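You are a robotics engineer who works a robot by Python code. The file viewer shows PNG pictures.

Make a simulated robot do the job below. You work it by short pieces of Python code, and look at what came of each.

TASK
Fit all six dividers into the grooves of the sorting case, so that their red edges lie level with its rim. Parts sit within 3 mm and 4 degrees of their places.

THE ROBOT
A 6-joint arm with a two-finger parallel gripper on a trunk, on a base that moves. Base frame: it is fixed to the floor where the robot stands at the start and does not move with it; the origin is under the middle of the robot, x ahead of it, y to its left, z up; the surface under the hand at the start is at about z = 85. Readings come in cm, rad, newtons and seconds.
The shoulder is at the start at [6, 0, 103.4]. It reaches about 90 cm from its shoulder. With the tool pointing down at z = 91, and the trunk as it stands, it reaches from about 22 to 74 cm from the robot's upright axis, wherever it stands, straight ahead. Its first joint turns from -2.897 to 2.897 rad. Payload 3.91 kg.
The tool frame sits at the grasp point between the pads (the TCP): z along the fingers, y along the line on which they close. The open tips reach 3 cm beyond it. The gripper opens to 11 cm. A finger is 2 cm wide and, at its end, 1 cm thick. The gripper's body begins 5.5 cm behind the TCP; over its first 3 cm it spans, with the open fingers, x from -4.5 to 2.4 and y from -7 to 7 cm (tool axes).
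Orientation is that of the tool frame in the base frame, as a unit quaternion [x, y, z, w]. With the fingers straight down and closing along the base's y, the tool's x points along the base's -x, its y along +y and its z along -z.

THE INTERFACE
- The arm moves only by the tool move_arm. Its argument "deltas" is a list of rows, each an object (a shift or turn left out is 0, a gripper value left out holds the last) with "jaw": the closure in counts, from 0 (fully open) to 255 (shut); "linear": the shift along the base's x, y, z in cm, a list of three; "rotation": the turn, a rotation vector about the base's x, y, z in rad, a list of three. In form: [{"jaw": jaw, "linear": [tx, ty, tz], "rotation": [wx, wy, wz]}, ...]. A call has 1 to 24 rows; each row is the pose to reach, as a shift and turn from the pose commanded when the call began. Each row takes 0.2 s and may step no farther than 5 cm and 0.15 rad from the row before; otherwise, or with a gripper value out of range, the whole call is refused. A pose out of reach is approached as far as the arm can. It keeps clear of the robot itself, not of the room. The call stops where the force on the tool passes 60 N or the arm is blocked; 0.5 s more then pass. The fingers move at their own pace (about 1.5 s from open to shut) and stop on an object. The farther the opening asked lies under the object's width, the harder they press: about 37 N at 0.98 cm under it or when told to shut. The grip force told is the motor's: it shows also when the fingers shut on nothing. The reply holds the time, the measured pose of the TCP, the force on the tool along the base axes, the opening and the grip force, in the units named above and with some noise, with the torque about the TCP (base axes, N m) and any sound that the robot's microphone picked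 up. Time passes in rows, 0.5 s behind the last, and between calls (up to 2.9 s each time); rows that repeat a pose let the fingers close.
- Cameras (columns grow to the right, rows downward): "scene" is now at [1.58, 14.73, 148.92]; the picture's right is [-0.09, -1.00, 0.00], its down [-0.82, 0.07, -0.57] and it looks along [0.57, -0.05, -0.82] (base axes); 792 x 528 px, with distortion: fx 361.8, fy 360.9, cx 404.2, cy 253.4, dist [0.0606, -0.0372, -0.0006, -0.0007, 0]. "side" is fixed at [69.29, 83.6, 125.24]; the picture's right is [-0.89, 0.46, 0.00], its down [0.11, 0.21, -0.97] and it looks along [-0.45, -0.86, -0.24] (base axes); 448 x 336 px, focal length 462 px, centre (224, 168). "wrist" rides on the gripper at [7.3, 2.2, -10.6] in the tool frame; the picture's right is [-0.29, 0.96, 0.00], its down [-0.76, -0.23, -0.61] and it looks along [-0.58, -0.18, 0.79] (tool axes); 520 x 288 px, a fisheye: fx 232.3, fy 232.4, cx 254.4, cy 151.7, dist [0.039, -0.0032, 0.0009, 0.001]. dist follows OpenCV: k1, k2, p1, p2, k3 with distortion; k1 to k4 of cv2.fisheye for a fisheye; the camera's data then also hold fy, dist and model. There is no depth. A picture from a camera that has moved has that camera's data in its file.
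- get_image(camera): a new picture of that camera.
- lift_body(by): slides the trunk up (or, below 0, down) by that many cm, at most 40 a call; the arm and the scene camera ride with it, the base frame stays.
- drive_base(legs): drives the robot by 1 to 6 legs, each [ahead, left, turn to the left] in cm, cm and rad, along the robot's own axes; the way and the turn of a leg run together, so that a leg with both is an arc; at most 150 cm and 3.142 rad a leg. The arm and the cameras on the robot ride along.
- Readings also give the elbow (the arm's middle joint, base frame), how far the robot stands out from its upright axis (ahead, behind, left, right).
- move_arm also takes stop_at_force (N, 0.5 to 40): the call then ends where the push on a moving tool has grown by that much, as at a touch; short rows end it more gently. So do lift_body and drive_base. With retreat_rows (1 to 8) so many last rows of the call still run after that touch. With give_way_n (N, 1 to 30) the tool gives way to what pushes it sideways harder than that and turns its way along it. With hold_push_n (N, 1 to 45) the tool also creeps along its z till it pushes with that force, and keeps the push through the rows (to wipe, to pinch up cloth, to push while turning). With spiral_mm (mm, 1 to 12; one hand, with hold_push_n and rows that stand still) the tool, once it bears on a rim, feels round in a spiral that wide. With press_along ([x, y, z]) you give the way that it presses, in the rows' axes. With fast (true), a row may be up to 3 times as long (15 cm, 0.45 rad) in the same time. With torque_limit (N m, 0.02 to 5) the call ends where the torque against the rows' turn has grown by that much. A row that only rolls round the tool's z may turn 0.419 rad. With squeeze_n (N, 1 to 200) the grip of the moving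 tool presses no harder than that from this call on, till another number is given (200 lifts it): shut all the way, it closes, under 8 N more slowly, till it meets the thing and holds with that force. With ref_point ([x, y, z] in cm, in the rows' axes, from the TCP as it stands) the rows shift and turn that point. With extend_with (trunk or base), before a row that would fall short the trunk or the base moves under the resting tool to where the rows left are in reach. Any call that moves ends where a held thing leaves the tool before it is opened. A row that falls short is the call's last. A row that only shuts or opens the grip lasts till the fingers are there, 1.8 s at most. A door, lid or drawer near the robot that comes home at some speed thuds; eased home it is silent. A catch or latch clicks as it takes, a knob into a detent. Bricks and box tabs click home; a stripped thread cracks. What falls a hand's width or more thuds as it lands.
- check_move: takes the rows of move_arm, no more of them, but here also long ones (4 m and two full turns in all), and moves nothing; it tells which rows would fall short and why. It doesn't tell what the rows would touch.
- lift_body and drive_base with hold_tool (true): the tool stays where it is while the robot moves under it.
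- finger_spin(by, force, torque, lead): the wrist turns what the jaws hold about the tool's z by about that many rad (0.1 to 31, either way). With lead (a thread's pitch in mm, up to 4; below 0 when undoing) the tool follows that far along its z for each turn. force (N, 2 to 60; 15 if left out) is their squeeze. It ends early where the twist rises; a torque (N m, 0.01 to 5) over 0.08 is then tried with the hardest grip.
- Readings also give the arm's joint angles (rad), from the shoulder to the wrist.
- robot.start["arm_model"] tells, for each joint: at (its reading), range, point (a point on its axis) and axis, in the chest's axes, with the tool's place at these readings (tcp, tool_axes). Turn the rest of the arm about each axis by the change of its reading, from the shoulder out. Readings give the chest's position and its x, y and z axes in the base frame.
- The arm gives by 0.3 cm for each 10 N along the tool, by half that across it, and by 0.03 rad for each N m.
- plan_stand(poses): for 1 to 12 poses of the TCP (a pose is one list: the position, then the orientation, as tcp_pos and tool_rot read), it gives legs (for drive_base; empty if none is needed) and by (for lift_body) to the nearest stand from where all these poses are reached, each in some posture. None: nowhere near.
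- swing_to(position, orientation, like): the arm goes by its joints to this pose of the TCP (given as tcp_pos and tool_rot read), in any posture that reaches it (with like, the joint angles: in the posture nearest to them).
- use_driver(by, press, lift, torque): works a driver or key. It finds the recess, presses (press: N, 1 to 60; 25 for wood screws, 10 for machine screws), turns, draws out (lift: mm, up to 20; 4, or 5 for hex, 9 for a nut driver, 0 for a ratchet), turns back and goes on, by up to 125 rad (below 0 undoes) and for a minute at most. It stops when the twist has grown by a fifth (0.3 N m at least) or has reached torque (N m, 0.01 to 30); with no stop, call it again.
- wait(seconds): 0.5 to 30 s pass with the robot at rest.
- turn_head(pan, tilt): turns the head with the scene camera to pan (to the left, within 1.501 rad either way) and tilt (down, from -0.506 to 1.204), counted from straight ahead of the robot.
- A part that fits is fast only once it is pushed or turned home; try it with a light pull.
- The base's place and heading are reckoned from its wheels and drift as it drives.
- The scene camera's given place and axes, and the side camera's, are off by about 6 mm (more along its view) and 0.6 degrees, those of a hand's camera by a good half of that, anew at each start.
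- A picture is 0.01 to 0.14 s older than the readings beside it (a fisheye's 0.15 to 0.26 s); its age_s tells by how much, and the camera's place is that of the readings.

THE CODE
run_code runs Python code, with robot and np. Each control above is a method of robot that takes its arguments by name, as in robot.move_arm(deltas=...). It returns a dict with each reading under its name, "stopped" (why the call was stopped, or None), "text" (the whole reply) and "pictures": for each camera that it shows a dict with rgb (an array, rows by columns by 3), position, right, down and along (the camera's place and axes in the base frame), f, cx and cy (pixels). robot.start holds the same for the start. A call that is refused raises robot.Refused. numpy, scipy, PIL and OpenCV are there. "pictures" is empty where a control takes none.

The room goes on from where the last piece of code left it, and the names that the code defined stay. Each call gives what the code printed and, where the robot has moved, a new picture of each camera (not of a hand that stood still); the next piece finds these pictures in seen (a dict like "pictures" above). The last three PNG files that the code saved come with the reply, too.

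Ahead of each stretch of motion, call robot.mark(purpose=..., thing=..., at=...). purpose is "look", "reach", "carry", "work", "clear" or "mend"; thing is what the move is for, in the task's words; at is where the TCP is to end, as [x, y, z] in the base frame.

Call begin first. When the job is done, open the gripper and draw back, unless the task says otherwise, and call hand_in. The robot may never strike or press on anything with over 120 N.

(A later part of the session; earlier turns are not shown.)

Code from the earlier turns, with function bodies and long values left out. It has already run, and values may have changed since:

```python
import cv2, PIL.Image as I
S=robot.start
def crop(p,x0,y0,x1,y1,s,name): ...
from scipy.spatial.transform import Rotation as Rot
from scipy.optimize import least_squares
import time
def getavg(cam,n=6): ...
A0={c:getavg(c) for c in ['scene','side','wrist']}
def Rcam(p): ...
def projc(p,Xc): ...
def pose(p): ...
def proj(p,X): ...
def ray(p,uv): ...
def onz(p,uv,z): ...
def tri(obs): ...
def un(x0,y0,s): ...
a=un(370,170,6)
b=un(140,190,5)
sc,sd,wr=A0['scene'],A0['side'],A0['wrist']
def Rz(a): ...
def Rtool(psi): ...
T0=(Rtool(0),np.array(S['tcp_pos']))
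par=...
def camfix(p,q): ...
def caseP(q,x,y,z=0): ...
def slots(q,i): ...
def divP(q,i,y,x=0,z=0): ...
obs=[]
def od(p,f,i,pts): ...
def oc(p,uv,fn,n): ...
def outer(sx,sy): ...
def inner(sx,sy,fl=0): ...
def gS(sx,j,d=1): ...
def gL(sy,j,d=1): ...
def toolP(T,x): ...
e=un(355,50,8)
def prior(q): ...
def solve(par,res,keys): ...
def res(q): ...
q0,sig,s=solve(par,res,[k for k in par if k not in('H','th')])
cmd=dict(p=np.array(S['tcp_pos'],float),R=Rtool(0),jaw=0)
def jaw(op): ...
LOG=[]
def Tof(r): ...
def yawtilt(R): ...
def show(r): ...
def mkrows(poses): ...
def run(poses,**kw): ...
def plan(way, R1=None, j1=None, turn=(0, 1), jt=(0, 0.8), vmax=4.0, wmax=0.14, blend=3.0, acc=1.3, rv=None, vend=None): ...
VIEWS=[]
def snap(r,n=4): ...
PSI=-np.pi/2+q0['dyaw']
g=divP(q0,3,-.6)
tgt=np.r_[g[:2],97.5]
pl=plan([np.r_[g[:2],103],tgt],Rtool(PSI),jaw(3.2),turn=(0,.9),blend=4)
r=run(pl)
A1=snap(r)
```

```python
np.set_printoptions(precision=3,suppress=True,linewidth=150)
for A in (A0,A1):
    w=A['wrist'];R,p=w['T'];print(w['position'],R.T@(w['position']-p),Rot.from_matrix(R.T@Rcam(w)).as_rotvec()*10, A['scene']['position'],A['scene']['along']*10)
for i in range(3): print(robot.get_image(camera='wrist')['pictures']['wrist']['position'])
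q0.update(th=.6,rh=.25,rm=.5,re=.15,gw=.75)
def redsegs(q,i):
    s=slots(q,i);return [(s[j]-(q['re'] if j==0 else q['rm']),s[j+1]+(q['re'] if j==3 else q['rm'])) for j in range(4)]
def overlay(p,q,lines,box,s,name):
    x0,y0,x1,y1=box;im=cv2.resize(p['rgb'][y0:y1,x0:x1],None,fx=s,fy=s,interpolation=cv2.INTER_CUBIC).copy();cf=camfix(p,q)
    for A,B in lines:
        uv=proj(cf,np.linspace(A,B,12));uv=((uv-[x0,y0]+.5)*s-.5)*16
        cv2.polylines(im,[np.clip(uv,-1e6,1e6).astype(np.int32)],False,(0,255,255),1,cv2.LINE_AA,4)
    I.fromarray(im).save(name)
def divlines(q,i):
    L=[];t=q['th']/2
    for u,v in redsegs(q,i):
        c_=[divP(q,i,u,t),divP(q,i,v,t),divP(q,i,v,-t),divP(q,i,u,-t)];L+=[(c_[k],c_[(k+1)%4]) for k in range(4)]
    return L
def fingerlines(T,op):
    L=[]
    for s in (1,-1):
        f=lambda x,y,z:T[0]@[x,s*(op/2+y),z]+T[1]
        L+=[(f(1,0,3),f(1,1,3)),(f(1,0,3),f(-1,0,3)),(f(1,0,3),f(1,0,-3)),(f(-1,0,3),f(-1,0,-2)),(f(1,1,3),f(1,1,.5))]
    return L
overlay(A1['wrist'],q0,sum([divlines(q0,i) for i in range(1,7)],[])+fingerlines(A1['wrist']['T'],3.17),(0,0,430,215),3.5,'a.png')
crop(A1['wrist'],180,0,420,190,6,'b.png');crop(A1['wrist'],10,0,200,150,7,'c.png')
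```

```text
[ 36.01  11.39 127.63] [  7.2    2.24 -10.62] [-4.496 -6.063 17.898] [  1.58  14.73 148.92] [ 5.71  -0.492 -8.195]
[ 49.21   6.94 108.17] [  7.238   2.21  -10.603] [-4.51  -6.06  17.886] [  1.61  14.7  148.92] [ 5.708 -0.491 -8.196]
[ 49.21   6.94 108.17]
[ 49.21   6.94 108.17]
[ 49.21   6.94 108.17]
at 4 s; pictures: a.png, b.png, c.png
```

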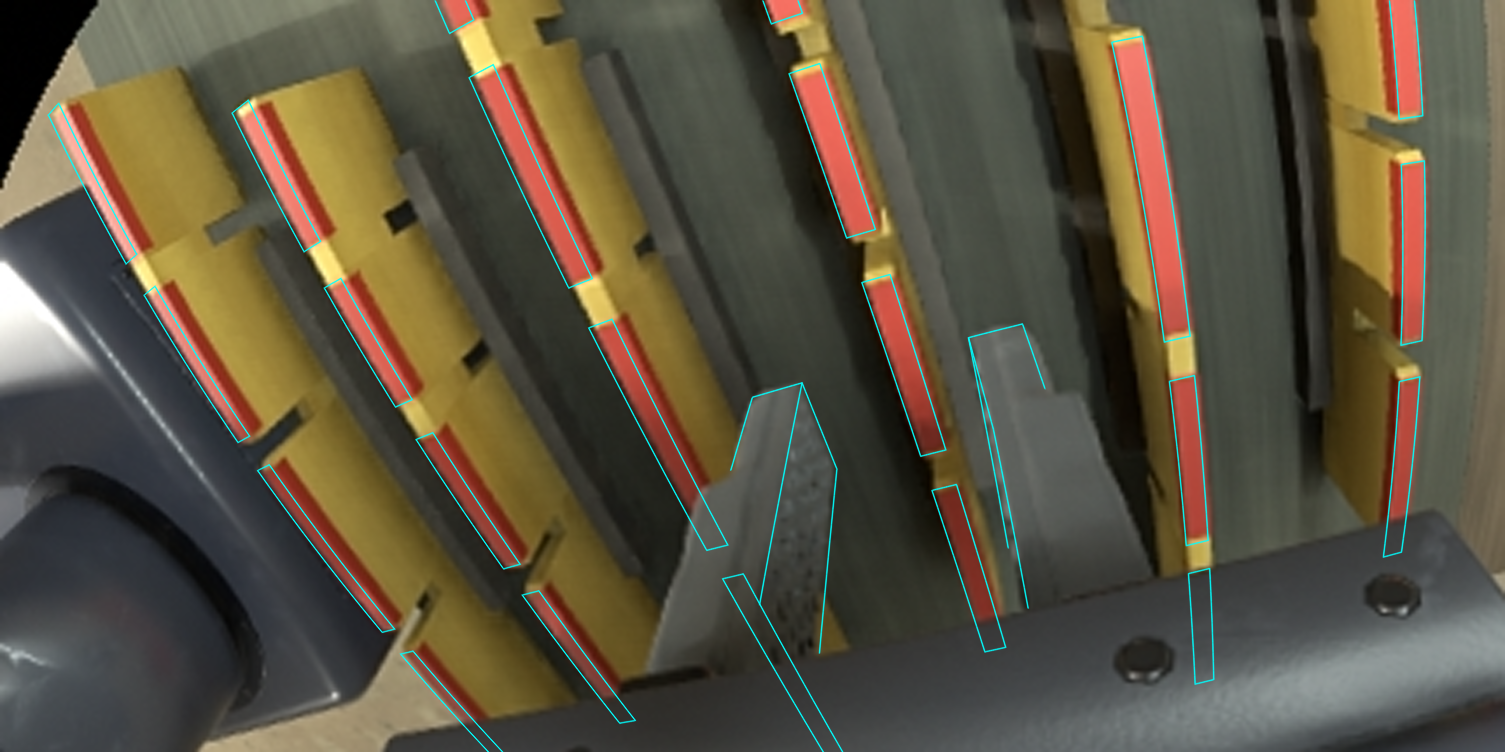

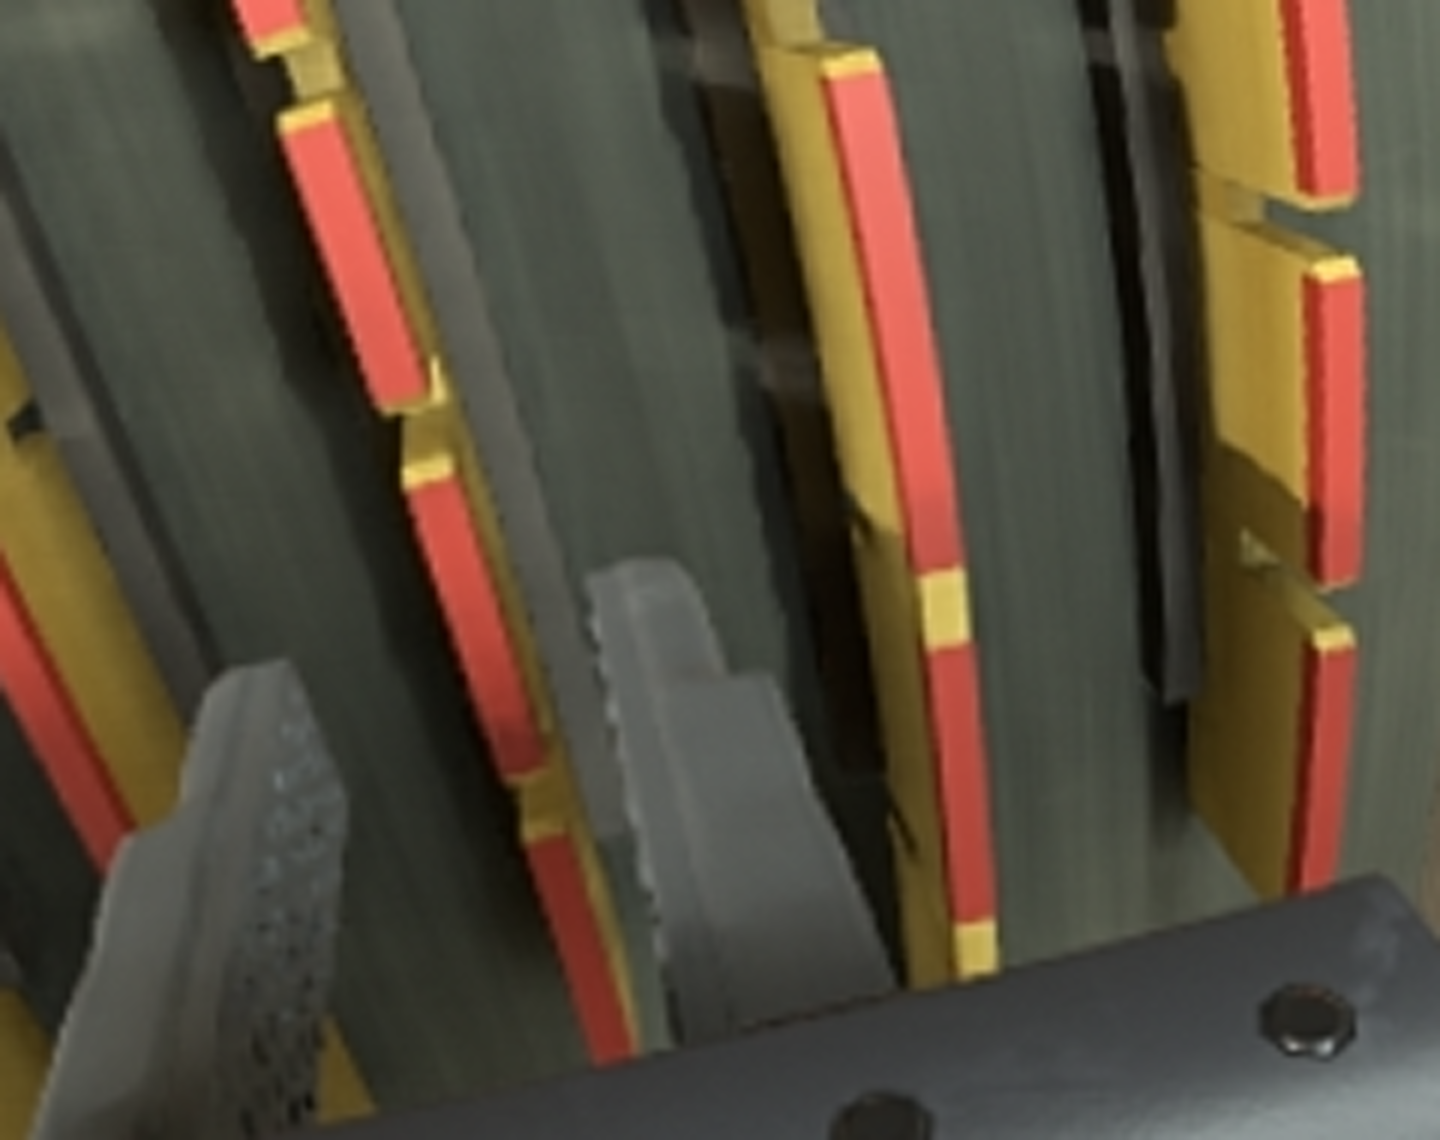

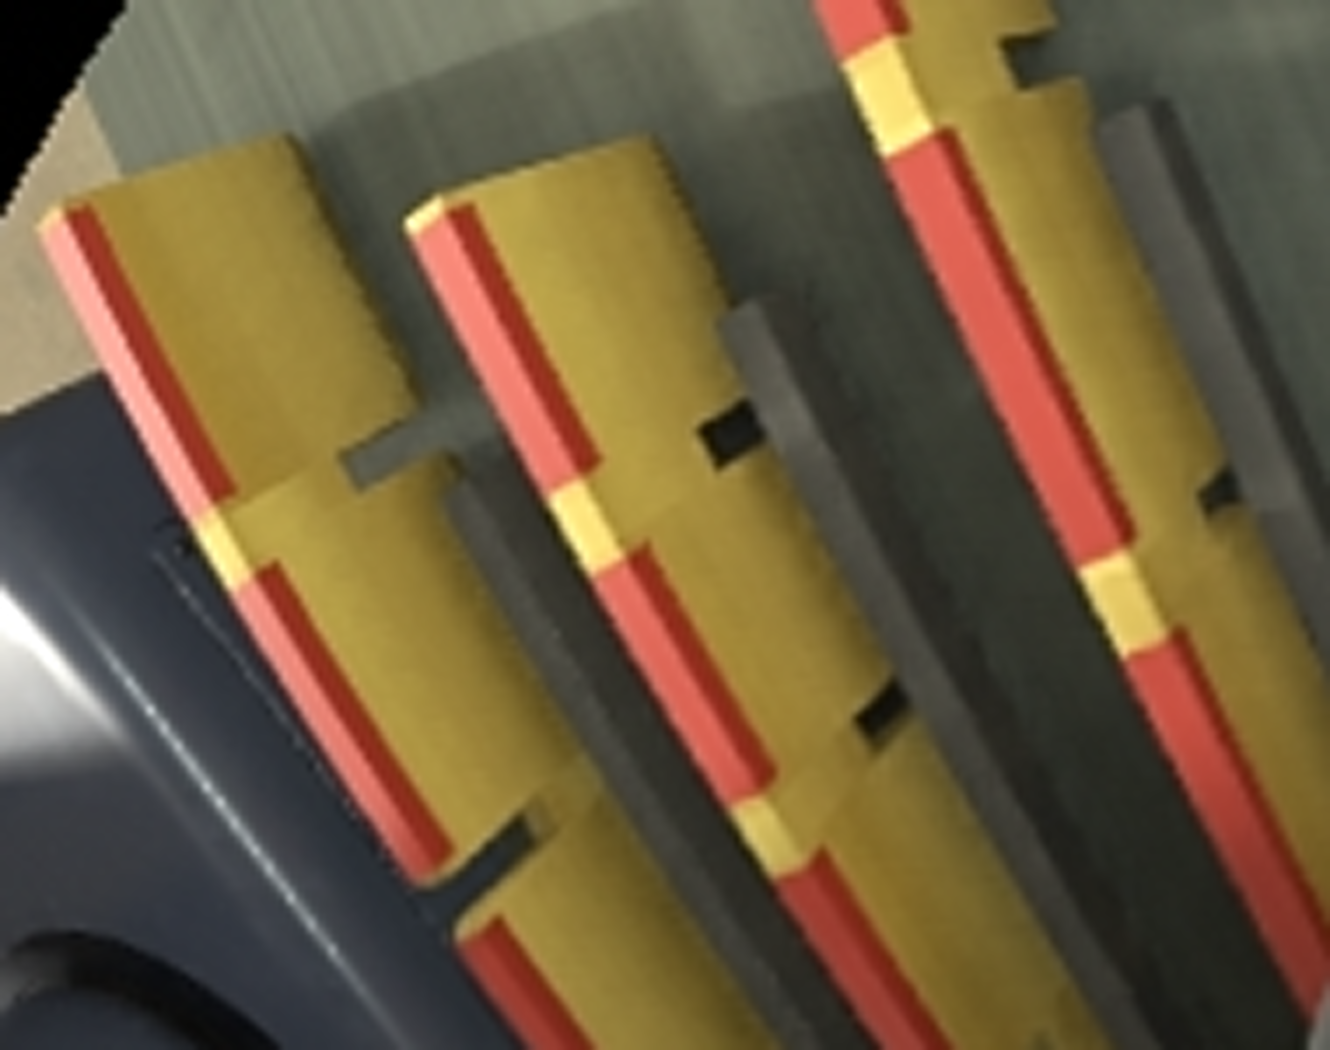

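```python
from scipy.ndimage import map_coordinates
def chan(p,kind):
    k='_'+kind
    if k not in p:
        f=p['rgbf'];p[k]={'red':lambda:f[...,0]-f[...,1],'lum':lambda:f.mean(2),'yel':lambda:(f[...,0]+f[...,1])/2-f[...,2],'R':lambda:f[...,0],'B':lambda:f[...,2]}[kind]()
    return p[k]
def wmask(p,q):
    if '_m' in p: return p['_m']
    h,w=p['rgb'].shape[:2];m=np.ones((h,w),np.uint8)
    if p['cam']=='wrist':
        cv2.fillPoly(m,[np.array([[108,208],[409,144],[446,188],[490,288],[78,288]])],0)
        m[p['rgbf'].max(2)<4]=0
    cf=camfix(p,q);R,t=p['T'];op=p.get('op',11)
    boxes=[((-1,1),(s*op/2,s*(op/2+1)),(3,-5)) for s in (1,-1)]+[((-1,1),(s*op/2,s*(op/2+1.4)),(.5,-5)) for s in (1,-1)]
    if p['cam']!='wrist': boxes+=[((-4.5,2.4),(-6,6),(-5,-11)),((-4,4),(-4,4),(-11,-28)),((5.5,10.5),(0,5),(-9,-14.5))]
    for bx in boxes:
        X=np.array([[x,y,z] for x in bx[0] for y in bx[1] for z in bx[2]])@R.T+t
        cv2.fillConvexPoly(m,cv2.convexHull(np.round(proj(cf,X)).astype(np.int32)),0)
    m[:1]=0;m[-1:]=0;m[:,:1]=0;m[:,-1:]=0
    p['_m']=cv2.erode(m,np.ones((7,7),np.uint8));return p['_m']
def meas(p,q,fn,out,kind,pol,rng=2.5,thr=12,trim=.15,step=4,tag='',nmax=8):
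    # fn(q)->(A,B); out: a direction pointing to the side where the channel is lower (pol=1)
    cf=camfix(p,q);A,B=fn(q)
    if min((A-cf['Cc'])@cf['Rc'][:,2],(B-cf['Cc'])@cf['Rc'][:,2])<.5: return []
    ab=proj(cf,[A,B]);Lp=np.linalg.norm(ab[1]-ab[0]);n=int(np.clip(Lp/step,1,nmax))
    t=(trim+(1-2*trim)*(np.arange(n)+.5)/n)[:,None];X=A+t*(B-A);uv=proj(cf,X);d=proj(cf,X+(B-A)*.01)-uv;d/=np.linalg.norm(d,axis=1)[:,None]
    N=np.c_[-d[:,1],d[:,0]];N*=np.sign(np.sum(N*(proj(cf,X+.01*np.array(out))-uv),1))[:,None]
    m=wmask(p,q);ch=chan(p,kind);ss=np.arange(-rng-1.5,rng+1.51,.25);keep=[];M=[]
    for i in range(n):
        u,v=np.round(uv[i]).astype(int)
        if not(0<=u<m.shape[1] and 0<=v<m.shape[0] and m[v,u]): continue
        wl=[-.8,0,.8] if Lp>5 else [0]
        pr=np.mean([map_coordinates(ch,(uv[i]+w*d[i]+ss[:,None]*N[i])[:,::-1].T,order=1,mode='nearest') for w in wl],0)
        g=-pol*np.gradient(pr,.25);g=np.convolve(g,[.1,.25,.3,.25,.1],'same');k=6+np.argmax(g[6:-6])
        if g[k]<thr or k in(6,len(g)-7): continue
        w=np.maximum(g[k-6:k+7]-.25*g[k],0);M.append(uv[i]+N[i]*(w@ss[k-6:k+7])/w.sum());keep.append(i)
    if not keep: return []
    return [dict(p=p,fn=fn,t=t[keep],N=N[keep],M=np.array(M),tag=tag)]
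def eres(q,E):
    G={}
    for e in E:
        A,B=e['fn'](q);G.setdefault(id(e['p']),[e['p'],[],[]]);G[id(e['p'])][1].append(A+e['t']*(B-A));G[id(e['p'])][2].append(e)
    for p,X,es in G.values():
        uv=proj(camfix(p,q),np.concatenate(X));k=0
        for e in es: n=len(e['t']);e['r']=np.sum((uv[k:k+n]-e['M'])*e['N'],1)+q.get('b_'+p['cam']+e['tag'][:1],0);k+=n
    return np.concatenate([e['r']/np.sqrt(.2**2+len(e['t'])*.15**2) for e in E])
def Rz(a): c_,s_=np.cos(a),np.sin(a);return np.array([[c_,-s_,0],[s_,c_,0],[0,0,1.]])
def rackF(i): return lambda q:(Rz(q['dyaw']+q.get(f'a{i}',0)),np.array([q[f'x{i}'],q[f'y{i}'],q['dz']]))
def rededges(p,q,i,F,rng=2.5):
    E=[];R,t=F(q);cl=R.T@(camfix(p,q)['Cc']-t);sx=np.sign(cl[0])
    def mk(f):
        def fn(q): R,t=F(q);A,B=f(q);return R@A+t,R@B+t
        return fn
    for j in range(4):
        sg=lambda q,j=j:redsegs(q,i)[j]
        E+=meas(p,q,mk(lambda q,sg=sg:([-sx*q['th']/2,sg(q)[0],0],[-sx*q['th']/2,sg(q)[1],0])),R@[-sx,0,0],'red',1,rng,tag=f'r{i}far{j}')
        E+=meas(p,q,mk(lambda q,sg=sg:([sx*q['th']/2,sg(q)[0],-q['rh']],[sx*q['th']/2,sg(q)[1],-q['rh']])),R@[sx,0,-1],'red',1,rng,tag=f'r{i}near{j}')
        for k in (0,1):
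            E+=meas(p,q,mk(lambda q,sg=sg,k=k:([-q['th']/2,sg(q)[k],0],[q['th']/2,sg(q)[k],0])),R@[0,1-2*k,0],'red',1,rng,trim=.3,tag=f'e{i}end{j}{k}')
    return E
q1=dict(q0,rh=.35,rm=.52,re=.22)
for c_ in A0:
    for t in 'rec': q1['b_'+c_+t]=0.
for i in range(1,7): q1[f'a{i}']=0.
e=un(180,0,6)
def resall(E,obs,extra=None):
    def res(q):
        cf={}
        for o in obs:
            if id(o[0]) not in cf: cf[id(o[0])]=camfix(o[0],q)
        return np.r_[eres(q,E),np.concatenate([(proj(cf[id(p)],fn(q))[0]-uv)/.5 for p,uv,fn,n in obs]),prior(q),[q[k]/.15 for k in q if k[:2]=='b_'],[q[f'a{i}']/.002 for i in range(1,7)],extra(q) if extra else []]
    return res
obsC=[o for o in obs if o[3] in 'cf' or o[3][-1] in '04']
for it in range(2):
    E0=sum([rededges(p,q1,i,rackF(i),3 if it==0 else 1.5) for p in (sc,sd,wr,A1['wrist']) for i in range(1,7)],[])
    q1,sig,s=solve(q1,resall(E0,obsC),[k for k in q1 if k not in('H','gw')])
    print(len(E0),np.sqrt(np.mean(s.fun**2)))
def pq(q,sig): print(', '.join('%s %.3f(%.3f)'%(k,q[k],sig[k]) if sig[k]>.004 else '%s %.4f(%.4f)'%(k,q[k],sig[k]) for k in sig))
pq(q1,sig);eres(q1,E0)
for p in (sc,sd,wr,A1['wrist']): print(p['cam'],np.std(np.concatenate([e['r'] for e in E0 if e['p'] is p])))
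overlay(A1['wrist'],q1,sum([divlines(q1,i) for i in range(1,7)],[])+fingerlines(A1['wrist']['T'],3.17),(0,0,430,215),3.5,'a.png')
```

```text
328 0.5598491118840869
328 0.5148734857809579
cx 42.603(0.088), cy 38.536(0.052), cyaw -0.0499(0.0028), cz 93.128(0.063), ox 22.279(0.065), oy 29.221(0.081), w 1.206(0.037), gd 0.389(0.035), cf 88.167(0.111), s0 8.452(0.018), s1 2.498(0.015), s2 -4.963(0.018), l0 -5.983(0.017), l1 -1.504(0.015), l2 3.963(0.017), LS 20.698(0.052), LL 27.682(0.055), dz 91.969(0.056), dyaw -0.0514(0.0025), th 0.602(0.013), x1 58.599(0.025), y1 -0.161(0.048), x2 52.644(0.020), y2 0.167(0.035), x3 46.650(0.016), y3 0.448(0.024), x4 40.688(0.014), y4 0.768(0.019), x5 34.716(0.016), y5 1.073(0.024), x6 28.746(0.021), y6 1.386(0.034), scene0 -0.094(0.130), scene1 0.356(0.088), scene2 -0.377(0.077), scene3 0.0031(0.0012), scene4 -0.0019(0.0018), scene5 -0.0026(0.0020), side0 -0.116(0.203), side1 -0.189(0.103), side2 -0.024(0.121), side3 -0.0005(0.0010), side4 -0.0044(0.0023), side5 0.0001(0.0010), wrist0 -0.219(0.028), wrist1 0.129(0.043), wrist2 0.228(0.046), wrist3 -0.0012(0.0009), wrist4 0.0013(0.0016), wrist5 -0.0006(0.0020), rh 0.496(0.015), rm 0.550(0.009), re 0.256(0.027), b_scener 0.108(0.040), b_scenee 0.098(0.060), b_scenec 0.000(0.150), b_sider 0.003(0.043), b_sidee -0.069(0.050), b_sidec 0.000(0.150), b_wristr 0.112(0.056), b_wriste 0.075(0.082), b_wristc -0.000(0.150), a1 0.0014(0.0013), a2 0.0017(0.0012), a3 0.0002(0.0011), a4 0.0002(0.0011), a5 -0.0002(0.0011), a6 -0.0000(0.0011)
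scene 0.1465604121412482
side 0.18228658404657258
wrist 0.14330554058644648
wrist 0.2027671208455413
at 4 s; pictures: a.png
```

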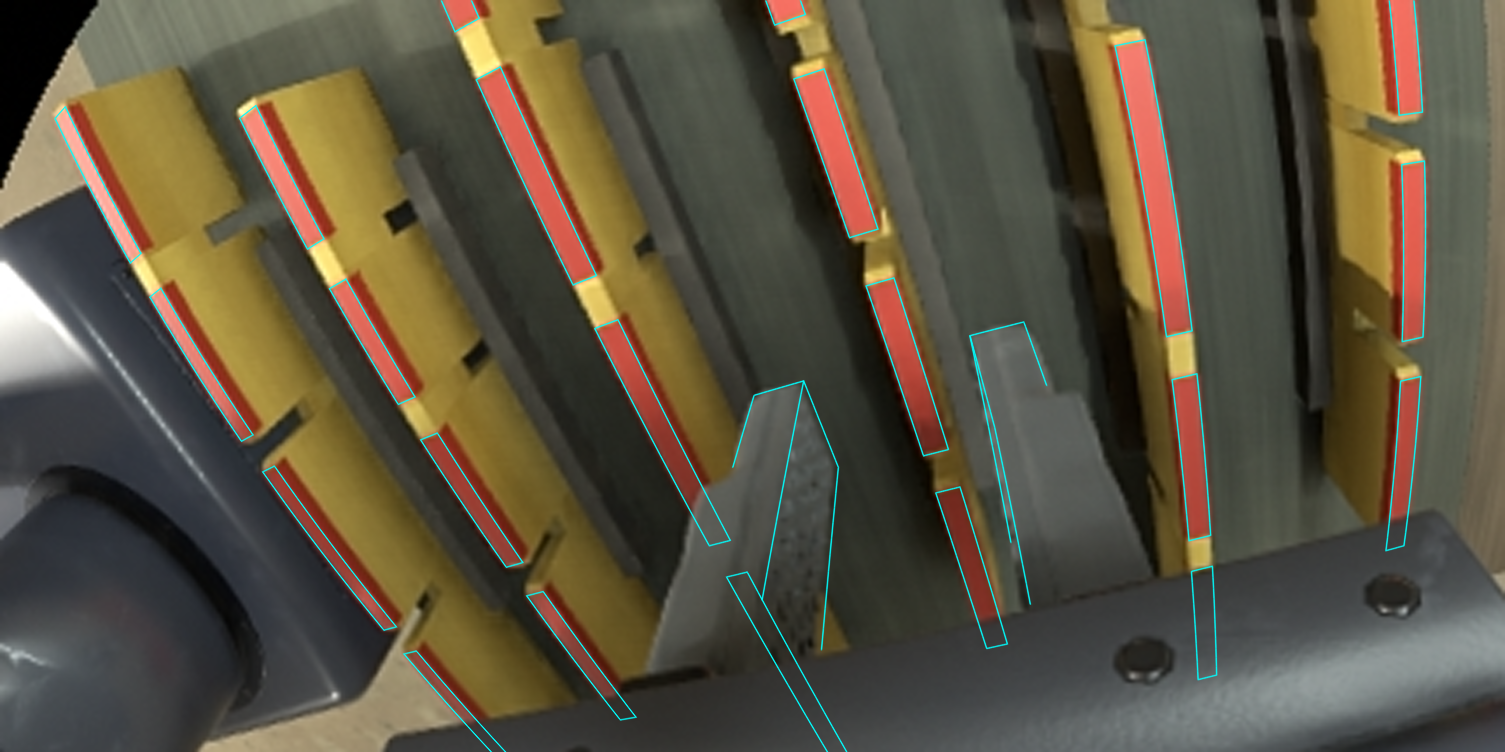

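```python
# re-base the book-kept command on the measured pose
cmd['p']=np.array([46.58,-.16,97.56])
PSI=-np.pi/2-.0505
g=np.r_[divP(q1,3,-.6)[:2],92.35]
robot.mark(purpose='reach',thing='first short divider',at=g.tolist())
pl=plan([g],Rtool(PSI),acc=1.)
r=run(pl+[(g,Rtool(PSI),255)],squeeze_n=200);A2=snap(r)
overlay(A2['wrist'],q1,sum([divlines(q1,i) for i in range(1,7)],[])+fingerlines(A2['wrist']['T'],r['opening']),(0,0,470,215),3,'a.png')
```

```text
t 5.8 stop None pos [46.74 -0.13 92.41] cmd [46.62  -0.151 92.35 ] psi -1.6260 tilt 0.0015 0.0014 F [0.6, -0.2, -0.5] M [0.0, -0.07, -0.02] open 0.53 grip 37.1
at 6 s; pictures: scene, wrist, side, a.png
```

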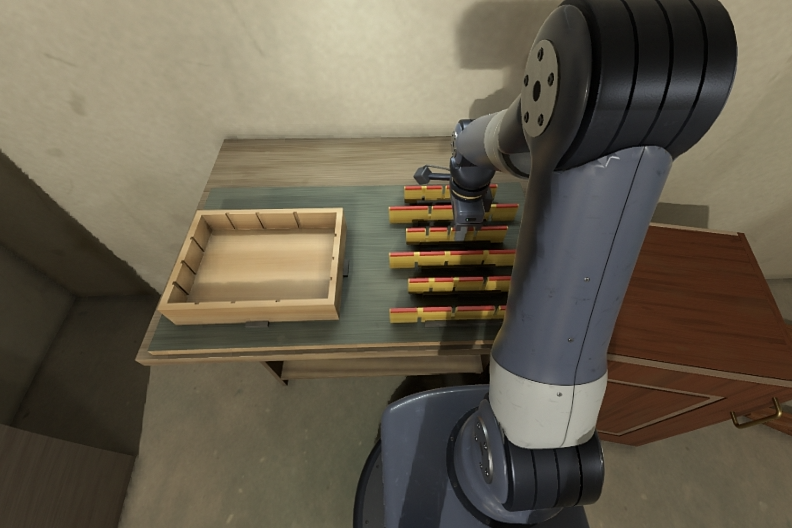

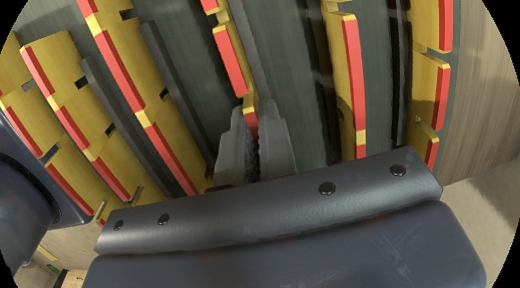

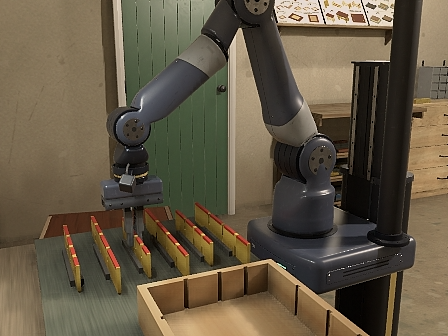

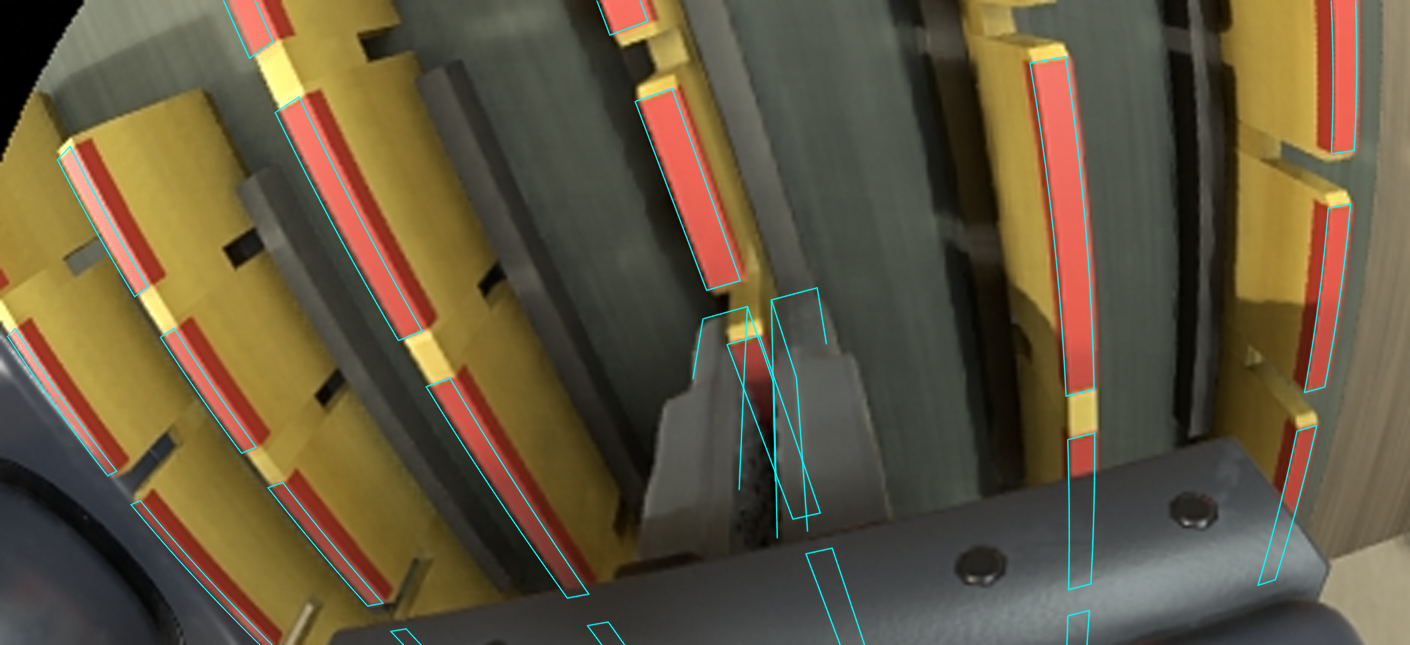

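```python
t=caseP(q1,.6,q1['s0']);t[2]=99.3
pl=plan([np.r_[cmd['p'][:2],101.5],np.r_[t[:2],101.5],t],Rtool(-.0505),turn=(.14,.96),blend=[(3.5,6),(6,2)])
print(len(pl),robot.check_move(deltas=mkrows(pl))['text'])
robot.mark(purpose='carry',thing='first short divider',at=[t[0],t[1],93.5])
r=run(pl);A3=snap(r)
def caselines(q):
    L=[]
    for f in (outer,inner):
        c_=[f(*s_)(q) for s_ in ((1,1),(1,-1),(-1,-1),(-1,1))];L+=[(c_[k],c_[(k+1)%4]) for k in range(4)]
    ix,iy=q['ox']/2-q['w'],q['oy']/2-q['w'];h=q['gw']/2;d=q['gd']
    for j in range(3):
        for s_ in (1,-1):
            y=q[f's{j}'];c_=[caseP(q,s_*ix,y-h),caseP(q,s_*(ix+d),y-h),caseP(q,s_*(ix+d),y+h),caseP(q,s_*ix,y+h)];L+=[(c_[k],c_[k+1]) for k in range(3)]
            x=q[f'l{j}'];c_=[caseP(q,x-h,s_*iy),caseP(q,x-h,s_*(iy+d)),caseP(q,x+h,s_*(iy+d)),caseP(q,x+h,s_*iy)];L+=[(c_[k],c_[k+1]) for k in range(3)]
    return L
overlay(A3['wrist'],q1,caselines(q1),(0,0,520,230),3,'a.png');crop(A3['scene'],140,170,370,345,6,'b.png');crop(A3['side'],130,200,400,336,5,'c.png')
```

```text
18 every row is in reach
t 9.9 stop None pos [43.67 47.08 99.31] cmd [43.624 46.948 99.3  ] psi -0.0500 tilt -0.0020 -0.0019 F [0.2, 0.0, 0.0] M [0.03, 0.03, 0.01] open 0.53 grip 37.0
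at 10 s; pictures: scene, wrist, side, a.png, b.png, c.png
```

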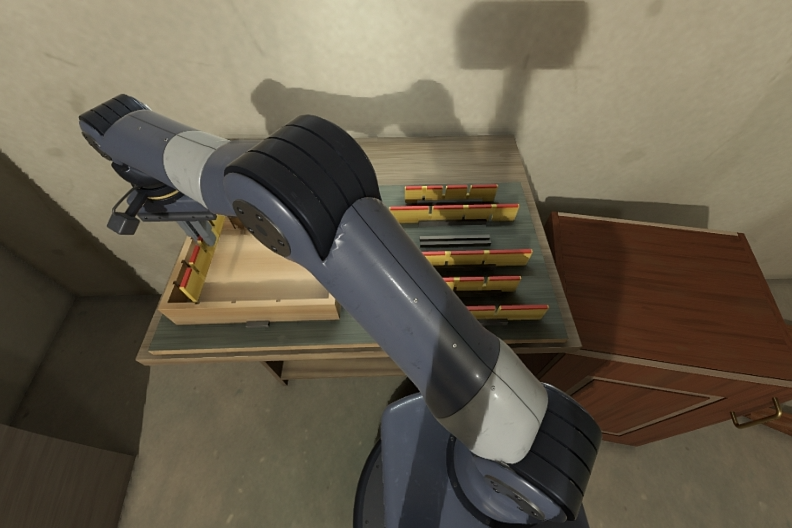

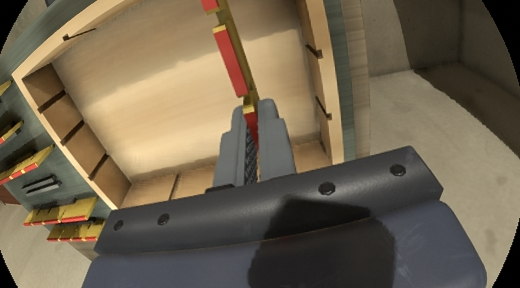

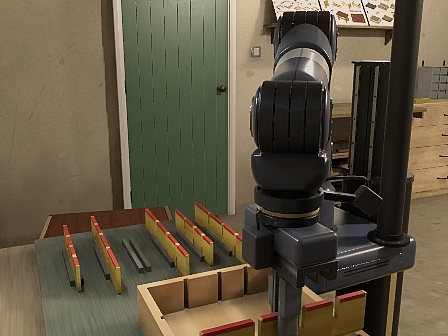

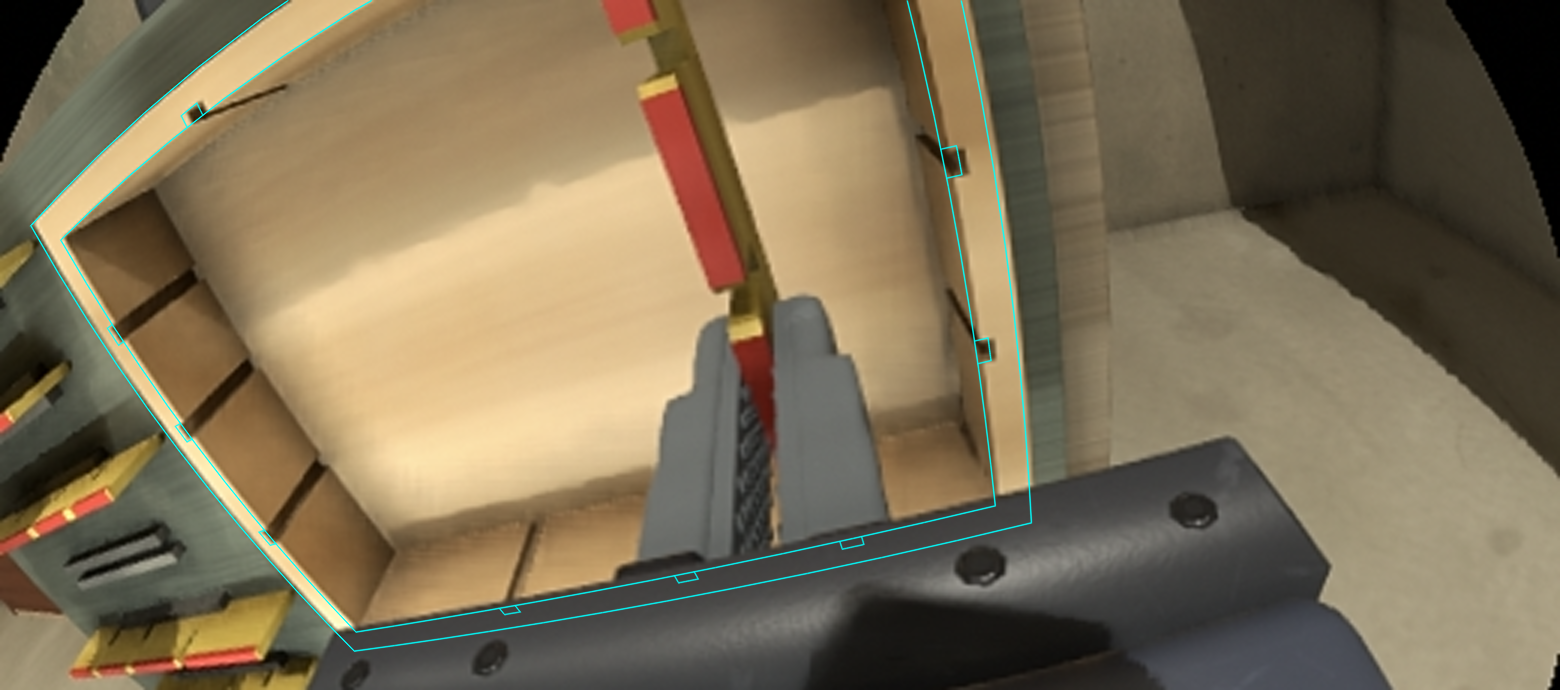

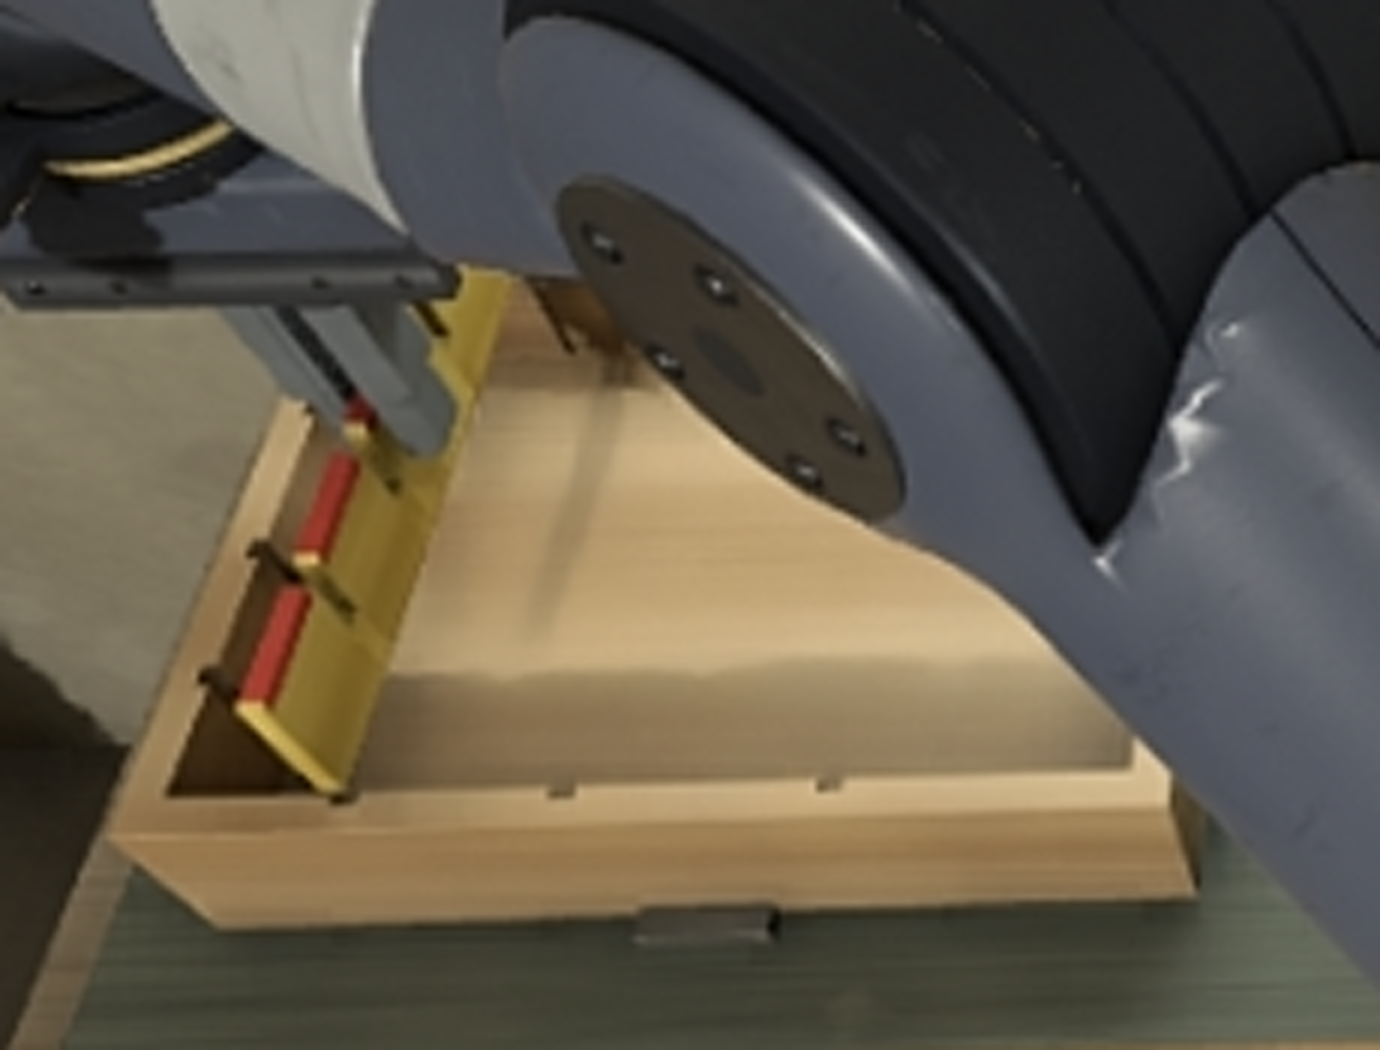

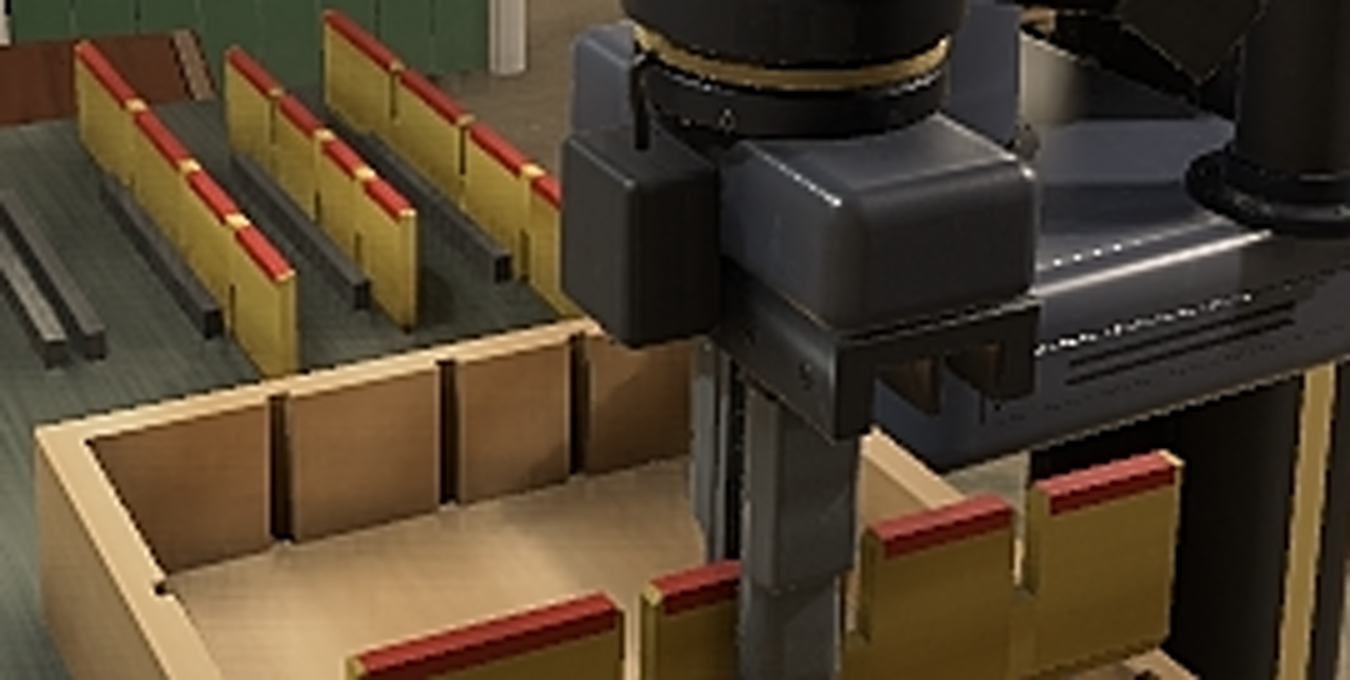

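```python
for n_,A in enumerate([A0,A1,A2,A3]):
    for p in A.values(): p['id']=n_
def camfix(p,q):
    k=p['cam']
    if '_R' not in p: p['_R']=Rcam(p)
    R=p['_R'];d=np.array([q[f'{k}{j}'] for j in range(6)])
    o={a:p[a] for a in ('f','cx','cy','fy','dist','model') if a in p}
    Rc=R@cv2.Rodrigues(d[3:])[0];Cc=np.array(p['position'])+R@d[:3]
    v=f"v{k}{p.get('id')}_"
    if v+'0' in q:
        d=np.array([q[v+str(j)] for j in range(6)]);dR=cv2.Rodrigues(d[3:])[0];Rc=dR@Rc;Cc=Cc+d[:3]
    o['Rc'],o['Cc']=Rc,Cc;return o
def toolF(A):
    w=A['wrist']
    def F(q):
        R0=Rcam(w)@RM.T;v=f"vwrist{w['id']}_";d=np.array([q.get(v+str(j),0.) for j in range(6)]);R=cv2.Rodrigues(d[3:])[0]@R0
        return R,w['position']+d[:3]-R@PM
    return F
AA=[A0,A1,A2,A3]
PMs=[A['wrist']['T'][0].T@(A['wrist']['position']-A['wrist']['T'][1]) for A in AA];print(np.array(PMs));PM=np.mean(PMs,0)
RM=Rot.from_matrix([A['wrist']['T'][0].T@Rcam(A['wrist']) for A in AA]).mean().as_matrix()
RD=Rtool(-np.pi/2).T   # divider axes in the tool frame
def heldF(A,h):
    TF=toolF(A)
    def F(q):
        R,t=TF(q);d=np.array([q[f'{h}_{j}'] for j in range(6)]);return R@RD@cv2.Rodrigues(d[3:])[0],t+R@RD@d[:3]
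    return F
def armmask(p,q):
    m=wmask(p,q)
    if p['cam']!='scene' or 'read' not in p or '_arm' in p: return
    p['_arm']=1;cf=camfix(p,q);el=np.array(p['read']['elbow']);sh=np.array([6,0,103.4]);wrp=p['T'][1]+[0,0,20.5]
    for A,B,r0,r1 in ((sh,el,8,6),(el,el,8.5,8.5),(el,wrp,6.5,5)):
        for t in np.linspace(0,1,25):
            X=A+t*(B-A);u=np.random.RandomState(0).randn(150,3);u/=np.linalg.norm(u,axis=1)[:,None];Y=X+u*(r0+t*(r1-r0));Yc=(Y-cf['Cc'])@cf['Rc'];Y=Y[np.hypot(Yc[:,0],Yc[:,1])<1.5*Yc[:,2]]
            if len(Y)>2: cv2.fillConvexPoly(m,cv2.convexHull(np.round(proj(cf,Y)).astype(np.int32)),0)
def occl(E,q,bodies,mar=.25):
    out=[]
    for e in E:
        A,B=e['fn'](q);X=A+e['t']*(B-A);C=camfix(e['p'],q)['Cc'];ok=np.ones(len(X),bool);mm=mar*(1 if e['p']['cam']=='wrist' else 1.6)
        for i,F in bodies:
            if e['tag'][1]==str(i): continue
            R,t=F(q);x=(X-t)@R;c_=(C-t)@R;Lh=slots(q,i)[0]
            lo=np.array([-.3-mm,-Lh-mm,-5-mm]);hi=np.array([.3+mm,Lh+mm,mm]);d=c_-x
            t0=(lo-x)/d;t1=(hi-x)/d;tn=np.minimum(t0,t1).max(1);tf=np.maximum(t0,t1).min(1);ok&=~((tn<tf)&(tf>0)&(tn<1))
        if ok.any(): out.append(dict(e,t=e['t'][ok],N=e['N'][ok],M=e['M'][ok]))
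    return out
def caseedges(p,q,rng=2.5):
    E=[];armmask(p,q);Rk=Rz(q['cyaw']);cl=Rk.T@(camfix(p,q)['Cc']-caseP(q,0,0))
    for ax in (0,1):
        for s_ in (1,-1):
            P=lambda q,n,l,z=0,ax=ax,s_=s_:caseP(q,s_*(q['ox']/2-q['w']+n),l,z) if ax==0 else caseP(q,l,s_*(q['oy']/2-q['w']+n),z)
            half=lambda q,ax=ax:q['oy' if ax==0 else 'ox']/2
            gs=lambda q,ax=ax,half=half:[-half(q)+q['w']]+sorted(q[('s' if ax==0 else 'l')+str(j)] for j in range(3))+[half(q)-q['w']]
            nv=Rk[:,ax]*s_;lv=Rk[:,1-ax]
            for j in range(4):
                E+=meas(p,q,lambda q,P=P,gs=gs,j=j:(P(q,q['w'],gs(q)[j]),P(q,q['w'],gs(q)[j+1])),nv,'lum',1,rng,thr=10,trim=.03,tag=f'cO{ax}{s_}{j}')
                E+=meas(p,q,lambda q,P=P,gs=gs,j=j:(P(q,0,gs(q)[j]+.6),P(q,0,gs(q)[j+1]-.6)),-nv,'lum',1,rng,thr=10,trim=.08,tag=f'cI{ax}{s_}{j}')
            vis=cl[ax]*s_<q['ox' if ax==0 else 'oy']/2-q['w']-2
            for j in (1,2,3):
                sg=np.sign(cl[1-ax]-gs(q)[j])
                if vis: E+=meas(p,q,lambda q,P=P,gs=gs,j=j,sg=sg:(P(q,0,gs(q)[j]+sg*q['gw']/2,-.6),P(q,0,gs(q)[j]+sg*q['gw']/2,-3.6)),-sg*lv,'lum',1,rng,thr=10,trim=.05,tag=f'gV{ax}{s_}{j}')
                if p['cam']=='wrist' and np.linalg.norm(np.diff(proj(camfix(p,q),[P(q,0,gs(q)[j]),P(q,.4,gs(q)[j])]),axis=0))>3.3:
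                    for s2 in (1,-1): E+=meas(p,q,lambda q,P=P,gs=gs,j=j,s2=s2:(P(q,0.05,gs(q)[j]+s2*q['gw']/2),P(q,.4,gs(q)[j]+s2*q['gw']/2)),-s2*lv,'lum',1,rng,thr=14,tag=f'gS{ax}{s_}{j}')
                    E+=meas(p,q,lambda q,P=P,gs=gs,j=j:(P(q,q['gd'],gs(q)[j]-.3),P(q,q['gd'],gs(q)[j]+.3)),-nv,'lum',1,rng,thr=14,tag=f'gB{ax}{s_}{j}')
    return E
def drawE(p,q,E,box,s,name,lines=[]):
    overlay(p,q,lines,box,s,name);im=np.array(I.open(name));eres(q,E)
    for e in E:
        if e['p'] is p:
            for m,r_ in zip(e['M'],e['r']): cv2.circle(im,tuple(np.round((m-box[:2]+.5)*s-.5).astype(int).tolist()),2,(0,0,255) if abs(r_)<.6 else (255,0,255),-1)
    I.fromarray(im).save(name)
def addview(q,A):
    for c_ in ('wrist','scene'):
        for j in range(6): q.setdefault(f"v{c_}{A[c_]['id']}_{j}",0.)
def vprior(q):
    r=[]
    for k in q:
        if k[0]=='v': j=int(k[-1]);r.append(q[k]/((.05 if j<3 else .0015) if k[1]=='w' else (.03 if j<3 else .0005)))
        elif k[0]=='h' and int(k[-1])>2: r.append(q[k]/[.02,.008,.008][int(k[-1])-3])
        elif k[0]=='h' and k[-1]=='0': r.append(q[k]/.05)
    return r
q2=dict(q1,gw=.7)
for c_ in A0: q2['b_'+c_+'g']=0.
for A in AA: addview(q2,A)
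for j,v in enumerate([0,.6,-.43,0,0,0]): q2[f'h3_{j}']=v
obsF=[o for o in obs if o[3]=='f' or o[3][-1] in '04']
t0=time.time()
for it in range(2):
    rg=2.5 if it==0 else 1.5
    E1=sum([rededges(p,q2,i,rackF(i),rg) for p in (sc,sd,wr,A1['wrist']) for i in range(1,7)],[])+sum([rededges(A2['wrist'],q2,i,rackF(i),rg) for i in (1,2,4,5,6)],[])
    E1+=sum([caseedges(p,q2,rg) for p in A0.values()],[])
    E1+=occl(sum([caseedges(p,q2,rg) for p in A3.values()],[]),q2,[(3,heldF(A3,'h3'))])
    E1+=sum([rededges(p,q2,3,heldF(A3,'h3'),rg+1) for p in A3.values()],[])
    E1+=sum([rededges(A3['wrist'],q2,i,rackF(i),rg) for i in (1,2,4)],[])
    q2,sig,s=solve(q2,resall(E1,obsF,vprior),[k for k in q2 if k not in('H',)])
    print(len(E1),np.sqrt(np.mean(s.fun**2)),time.time()-t0)
pq(q2,sig)
def relcase(q,F):
    R,t=F(q);Rk=Rz(q['cyaw']);return Rk.T@R,Rk.T@(t-caseP(q,0,0))
R,t=relcase(q2,heldF(A3,'h3'));print(t,Rot.from_matrix(R@Rz(np.pi/2).T).as_rotvec()*1000,q2['s0'])
drawE(A3['wrist'],q2,E1,(0,0,400,250),3.5,'a.png');drawE(sc,q2,E1,(140,190,370,345),6,'b.png');drawE(A3['side'],q2,E1,(130,200,400,336),5,'c.png')
```

```text
[[  7.2     2.24  -10.62 ]
 [  7.238   2.21  -10.603]
 [  7.136   2.165 -10.603]
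 [  7.294   2.107 -10.559]]
code4:72: RuntimeWarning: invalid value encountered in sqrt
  q=dict(par);q.update(zip(keys,s.x));sig=np.sqrt(np.diag(np.linalg.pinv(s.jac.T@s.jac)))
566 0.6074040457862239 19.333234786987305
565 0.48052696624673 35.10643792152405
cx 42.663(0.053), cy 38.705(0.051), cyaw -0.0510(0.0016), cz 93.071(0.061), ox 22.348(0.040), oy 29.339(0.047), w 1.174(0.013), gd 0.378(0.016), cf -1376856.5472(nan), s0 8.454(0.019), s1 2.486(0.013), s2 -4.978(0.015), l0 -5.991(0.015), l1 -1.504(0.011), l2 3.971(0.013), LS 20.722(0.058), LL 27.703(0.064), dz 91.934(0.062), dyaw -0.0510(0.0018), th 0.602(0.009), x1 58.688(0.056), y1 -0.083(0.058), x2 52.715(0.048), y2 0.238(0.051), x3 46.709(0.043), y3 0.527(0.046), x4 40.735(0.040), y4 0.858(0.043), x5 34.755(0.040), y5 1.148(0.041), x6 28.773(0.043), y6 1.469(0.043), scene0 -0.054(0.089), scene1 0.411(0.077), scene2 -0.415(0.091), scene3 0.0040(0.0010), scene4 -0.0036(0.0013), scene5 -0.0024(0.0014), side0 0.027(0.130), side1 -0.172(0.077), side2 -0.311(0.133), side3 -0.0007(0.0008), side4 -0.0056(0.0016), side5 0.0007(0.0007), wrist0 -0.207(0.039), wrist1 0.065(0.050), wrist2 0.159(0.056), wrist3 -0.0022(0.0010), wrist4 0.0025(0.0013), wrist5 -0.0006(0.0014), rh 0.512(0.010), rm 0.549(0.005), re 0.261(0.025), gw 0.715(0.025), b_scener 0.068(0.032), b_scenee 0.098(0.047), b_scenec 0.081(0.041), b_sider -0.021(0.035), b_sidee -0.050(0.047), b_sidec 0.078(0.044), b_wristr 0.088(0.040), b_wriste 0.054(0.054), b_wristc 0.065(0.052), a1 0.0007(0.0012), a2 0.0012(0.0011), a3 0.0001(0.0011), a4 0.0002(0.0010), a5 0.0002(0.0011), a6 0.0005(0.0011), b_sceneg 0.145(0.168), b_sideg 0.050(0.100), b_wristg 0.035(0.096), vwrist0_0 0.018(0.045), vwrist0_1 -0.007(0.041), vwrist0_2 -0.032(0.040), vwrist0_3 0.0007(0.0009), vwrist0_4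 -0.0017(0.0014), vwrist0_5 -0.0003(0.0008), vscene0_0 -0.003(0.027), vscene0_1 0.007(0.028), vscene0_2 -0.003(0.029), vscene0_3 -0.0001(0.0004), vscene0_4 0.0000(0.0004), vscene0_5 0.0002(0.0005), vwrist1_0 0.013(0.038), vwrist1_1 -0.012(0.039), vwrist1_2 -0.018(0.030), vwrist1_3 0.0022(0.0013), vwrist1_4 0.0002(0.0009), vwrist1_5 -0.0004(0.0009), vscene1_0 0.000(0.030), vscene1_1 -0.000(0.030), vscene1_2 -0.000(0.030), vscene1_3 0.0000(0.0005), vscene1_4 -0.0000(0.0005), vscene1_5 0.0000(0.0005), vwrist2_0 -0.076(0.039), vwrist2_1 0.055(0.040), vwrist2_2 0.008(0.031), vwrist2_3 -0.0003(0.0011), vwrist2_4 0.0001(0.0009), vwrist2_5 -0.0002(0.0009), vscene2_0 -0.000(0.030), vscene2_1 -0.000(0.030), vscene2_2 0.000(0.030), vscene2_3 -0.0000(0.0005), vscene2_4 -0.0000(0.0005), vscene2_5 0.0000(0.0005), vwrist3_0 0.015(0.046), vwrist3_1 0.009(0.046), vwrist3_2 0.045(0.035), vwrist3_3 -0.0007(0.0009), vwrist3_4 -0.0002(0.0011), vwrist3_5 0.0010(0.0009), vscene3_0 0.001(0.027), vscene3_1 -0.006(0.028), vscene3_2 0.002(0.029), vscene3_3 0.0001(0.0004), vscene3_4 -0.0000(0.0004), vscene3_5 -0.0002(0.0005), h3_0 -0.031(0.038), h3_1 0.687(0.050), h3_2 -0.526(0.065), h3_3 0.0016(0.0027), h3_4 0.005(0.009), h3_5 0.0013(0.0036)
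[-0.164  8.301  5.726] [-8.535 -0.91   2.267] 8.453828758593213
at 10 s; pictures: a.png, b.png, c.png
```

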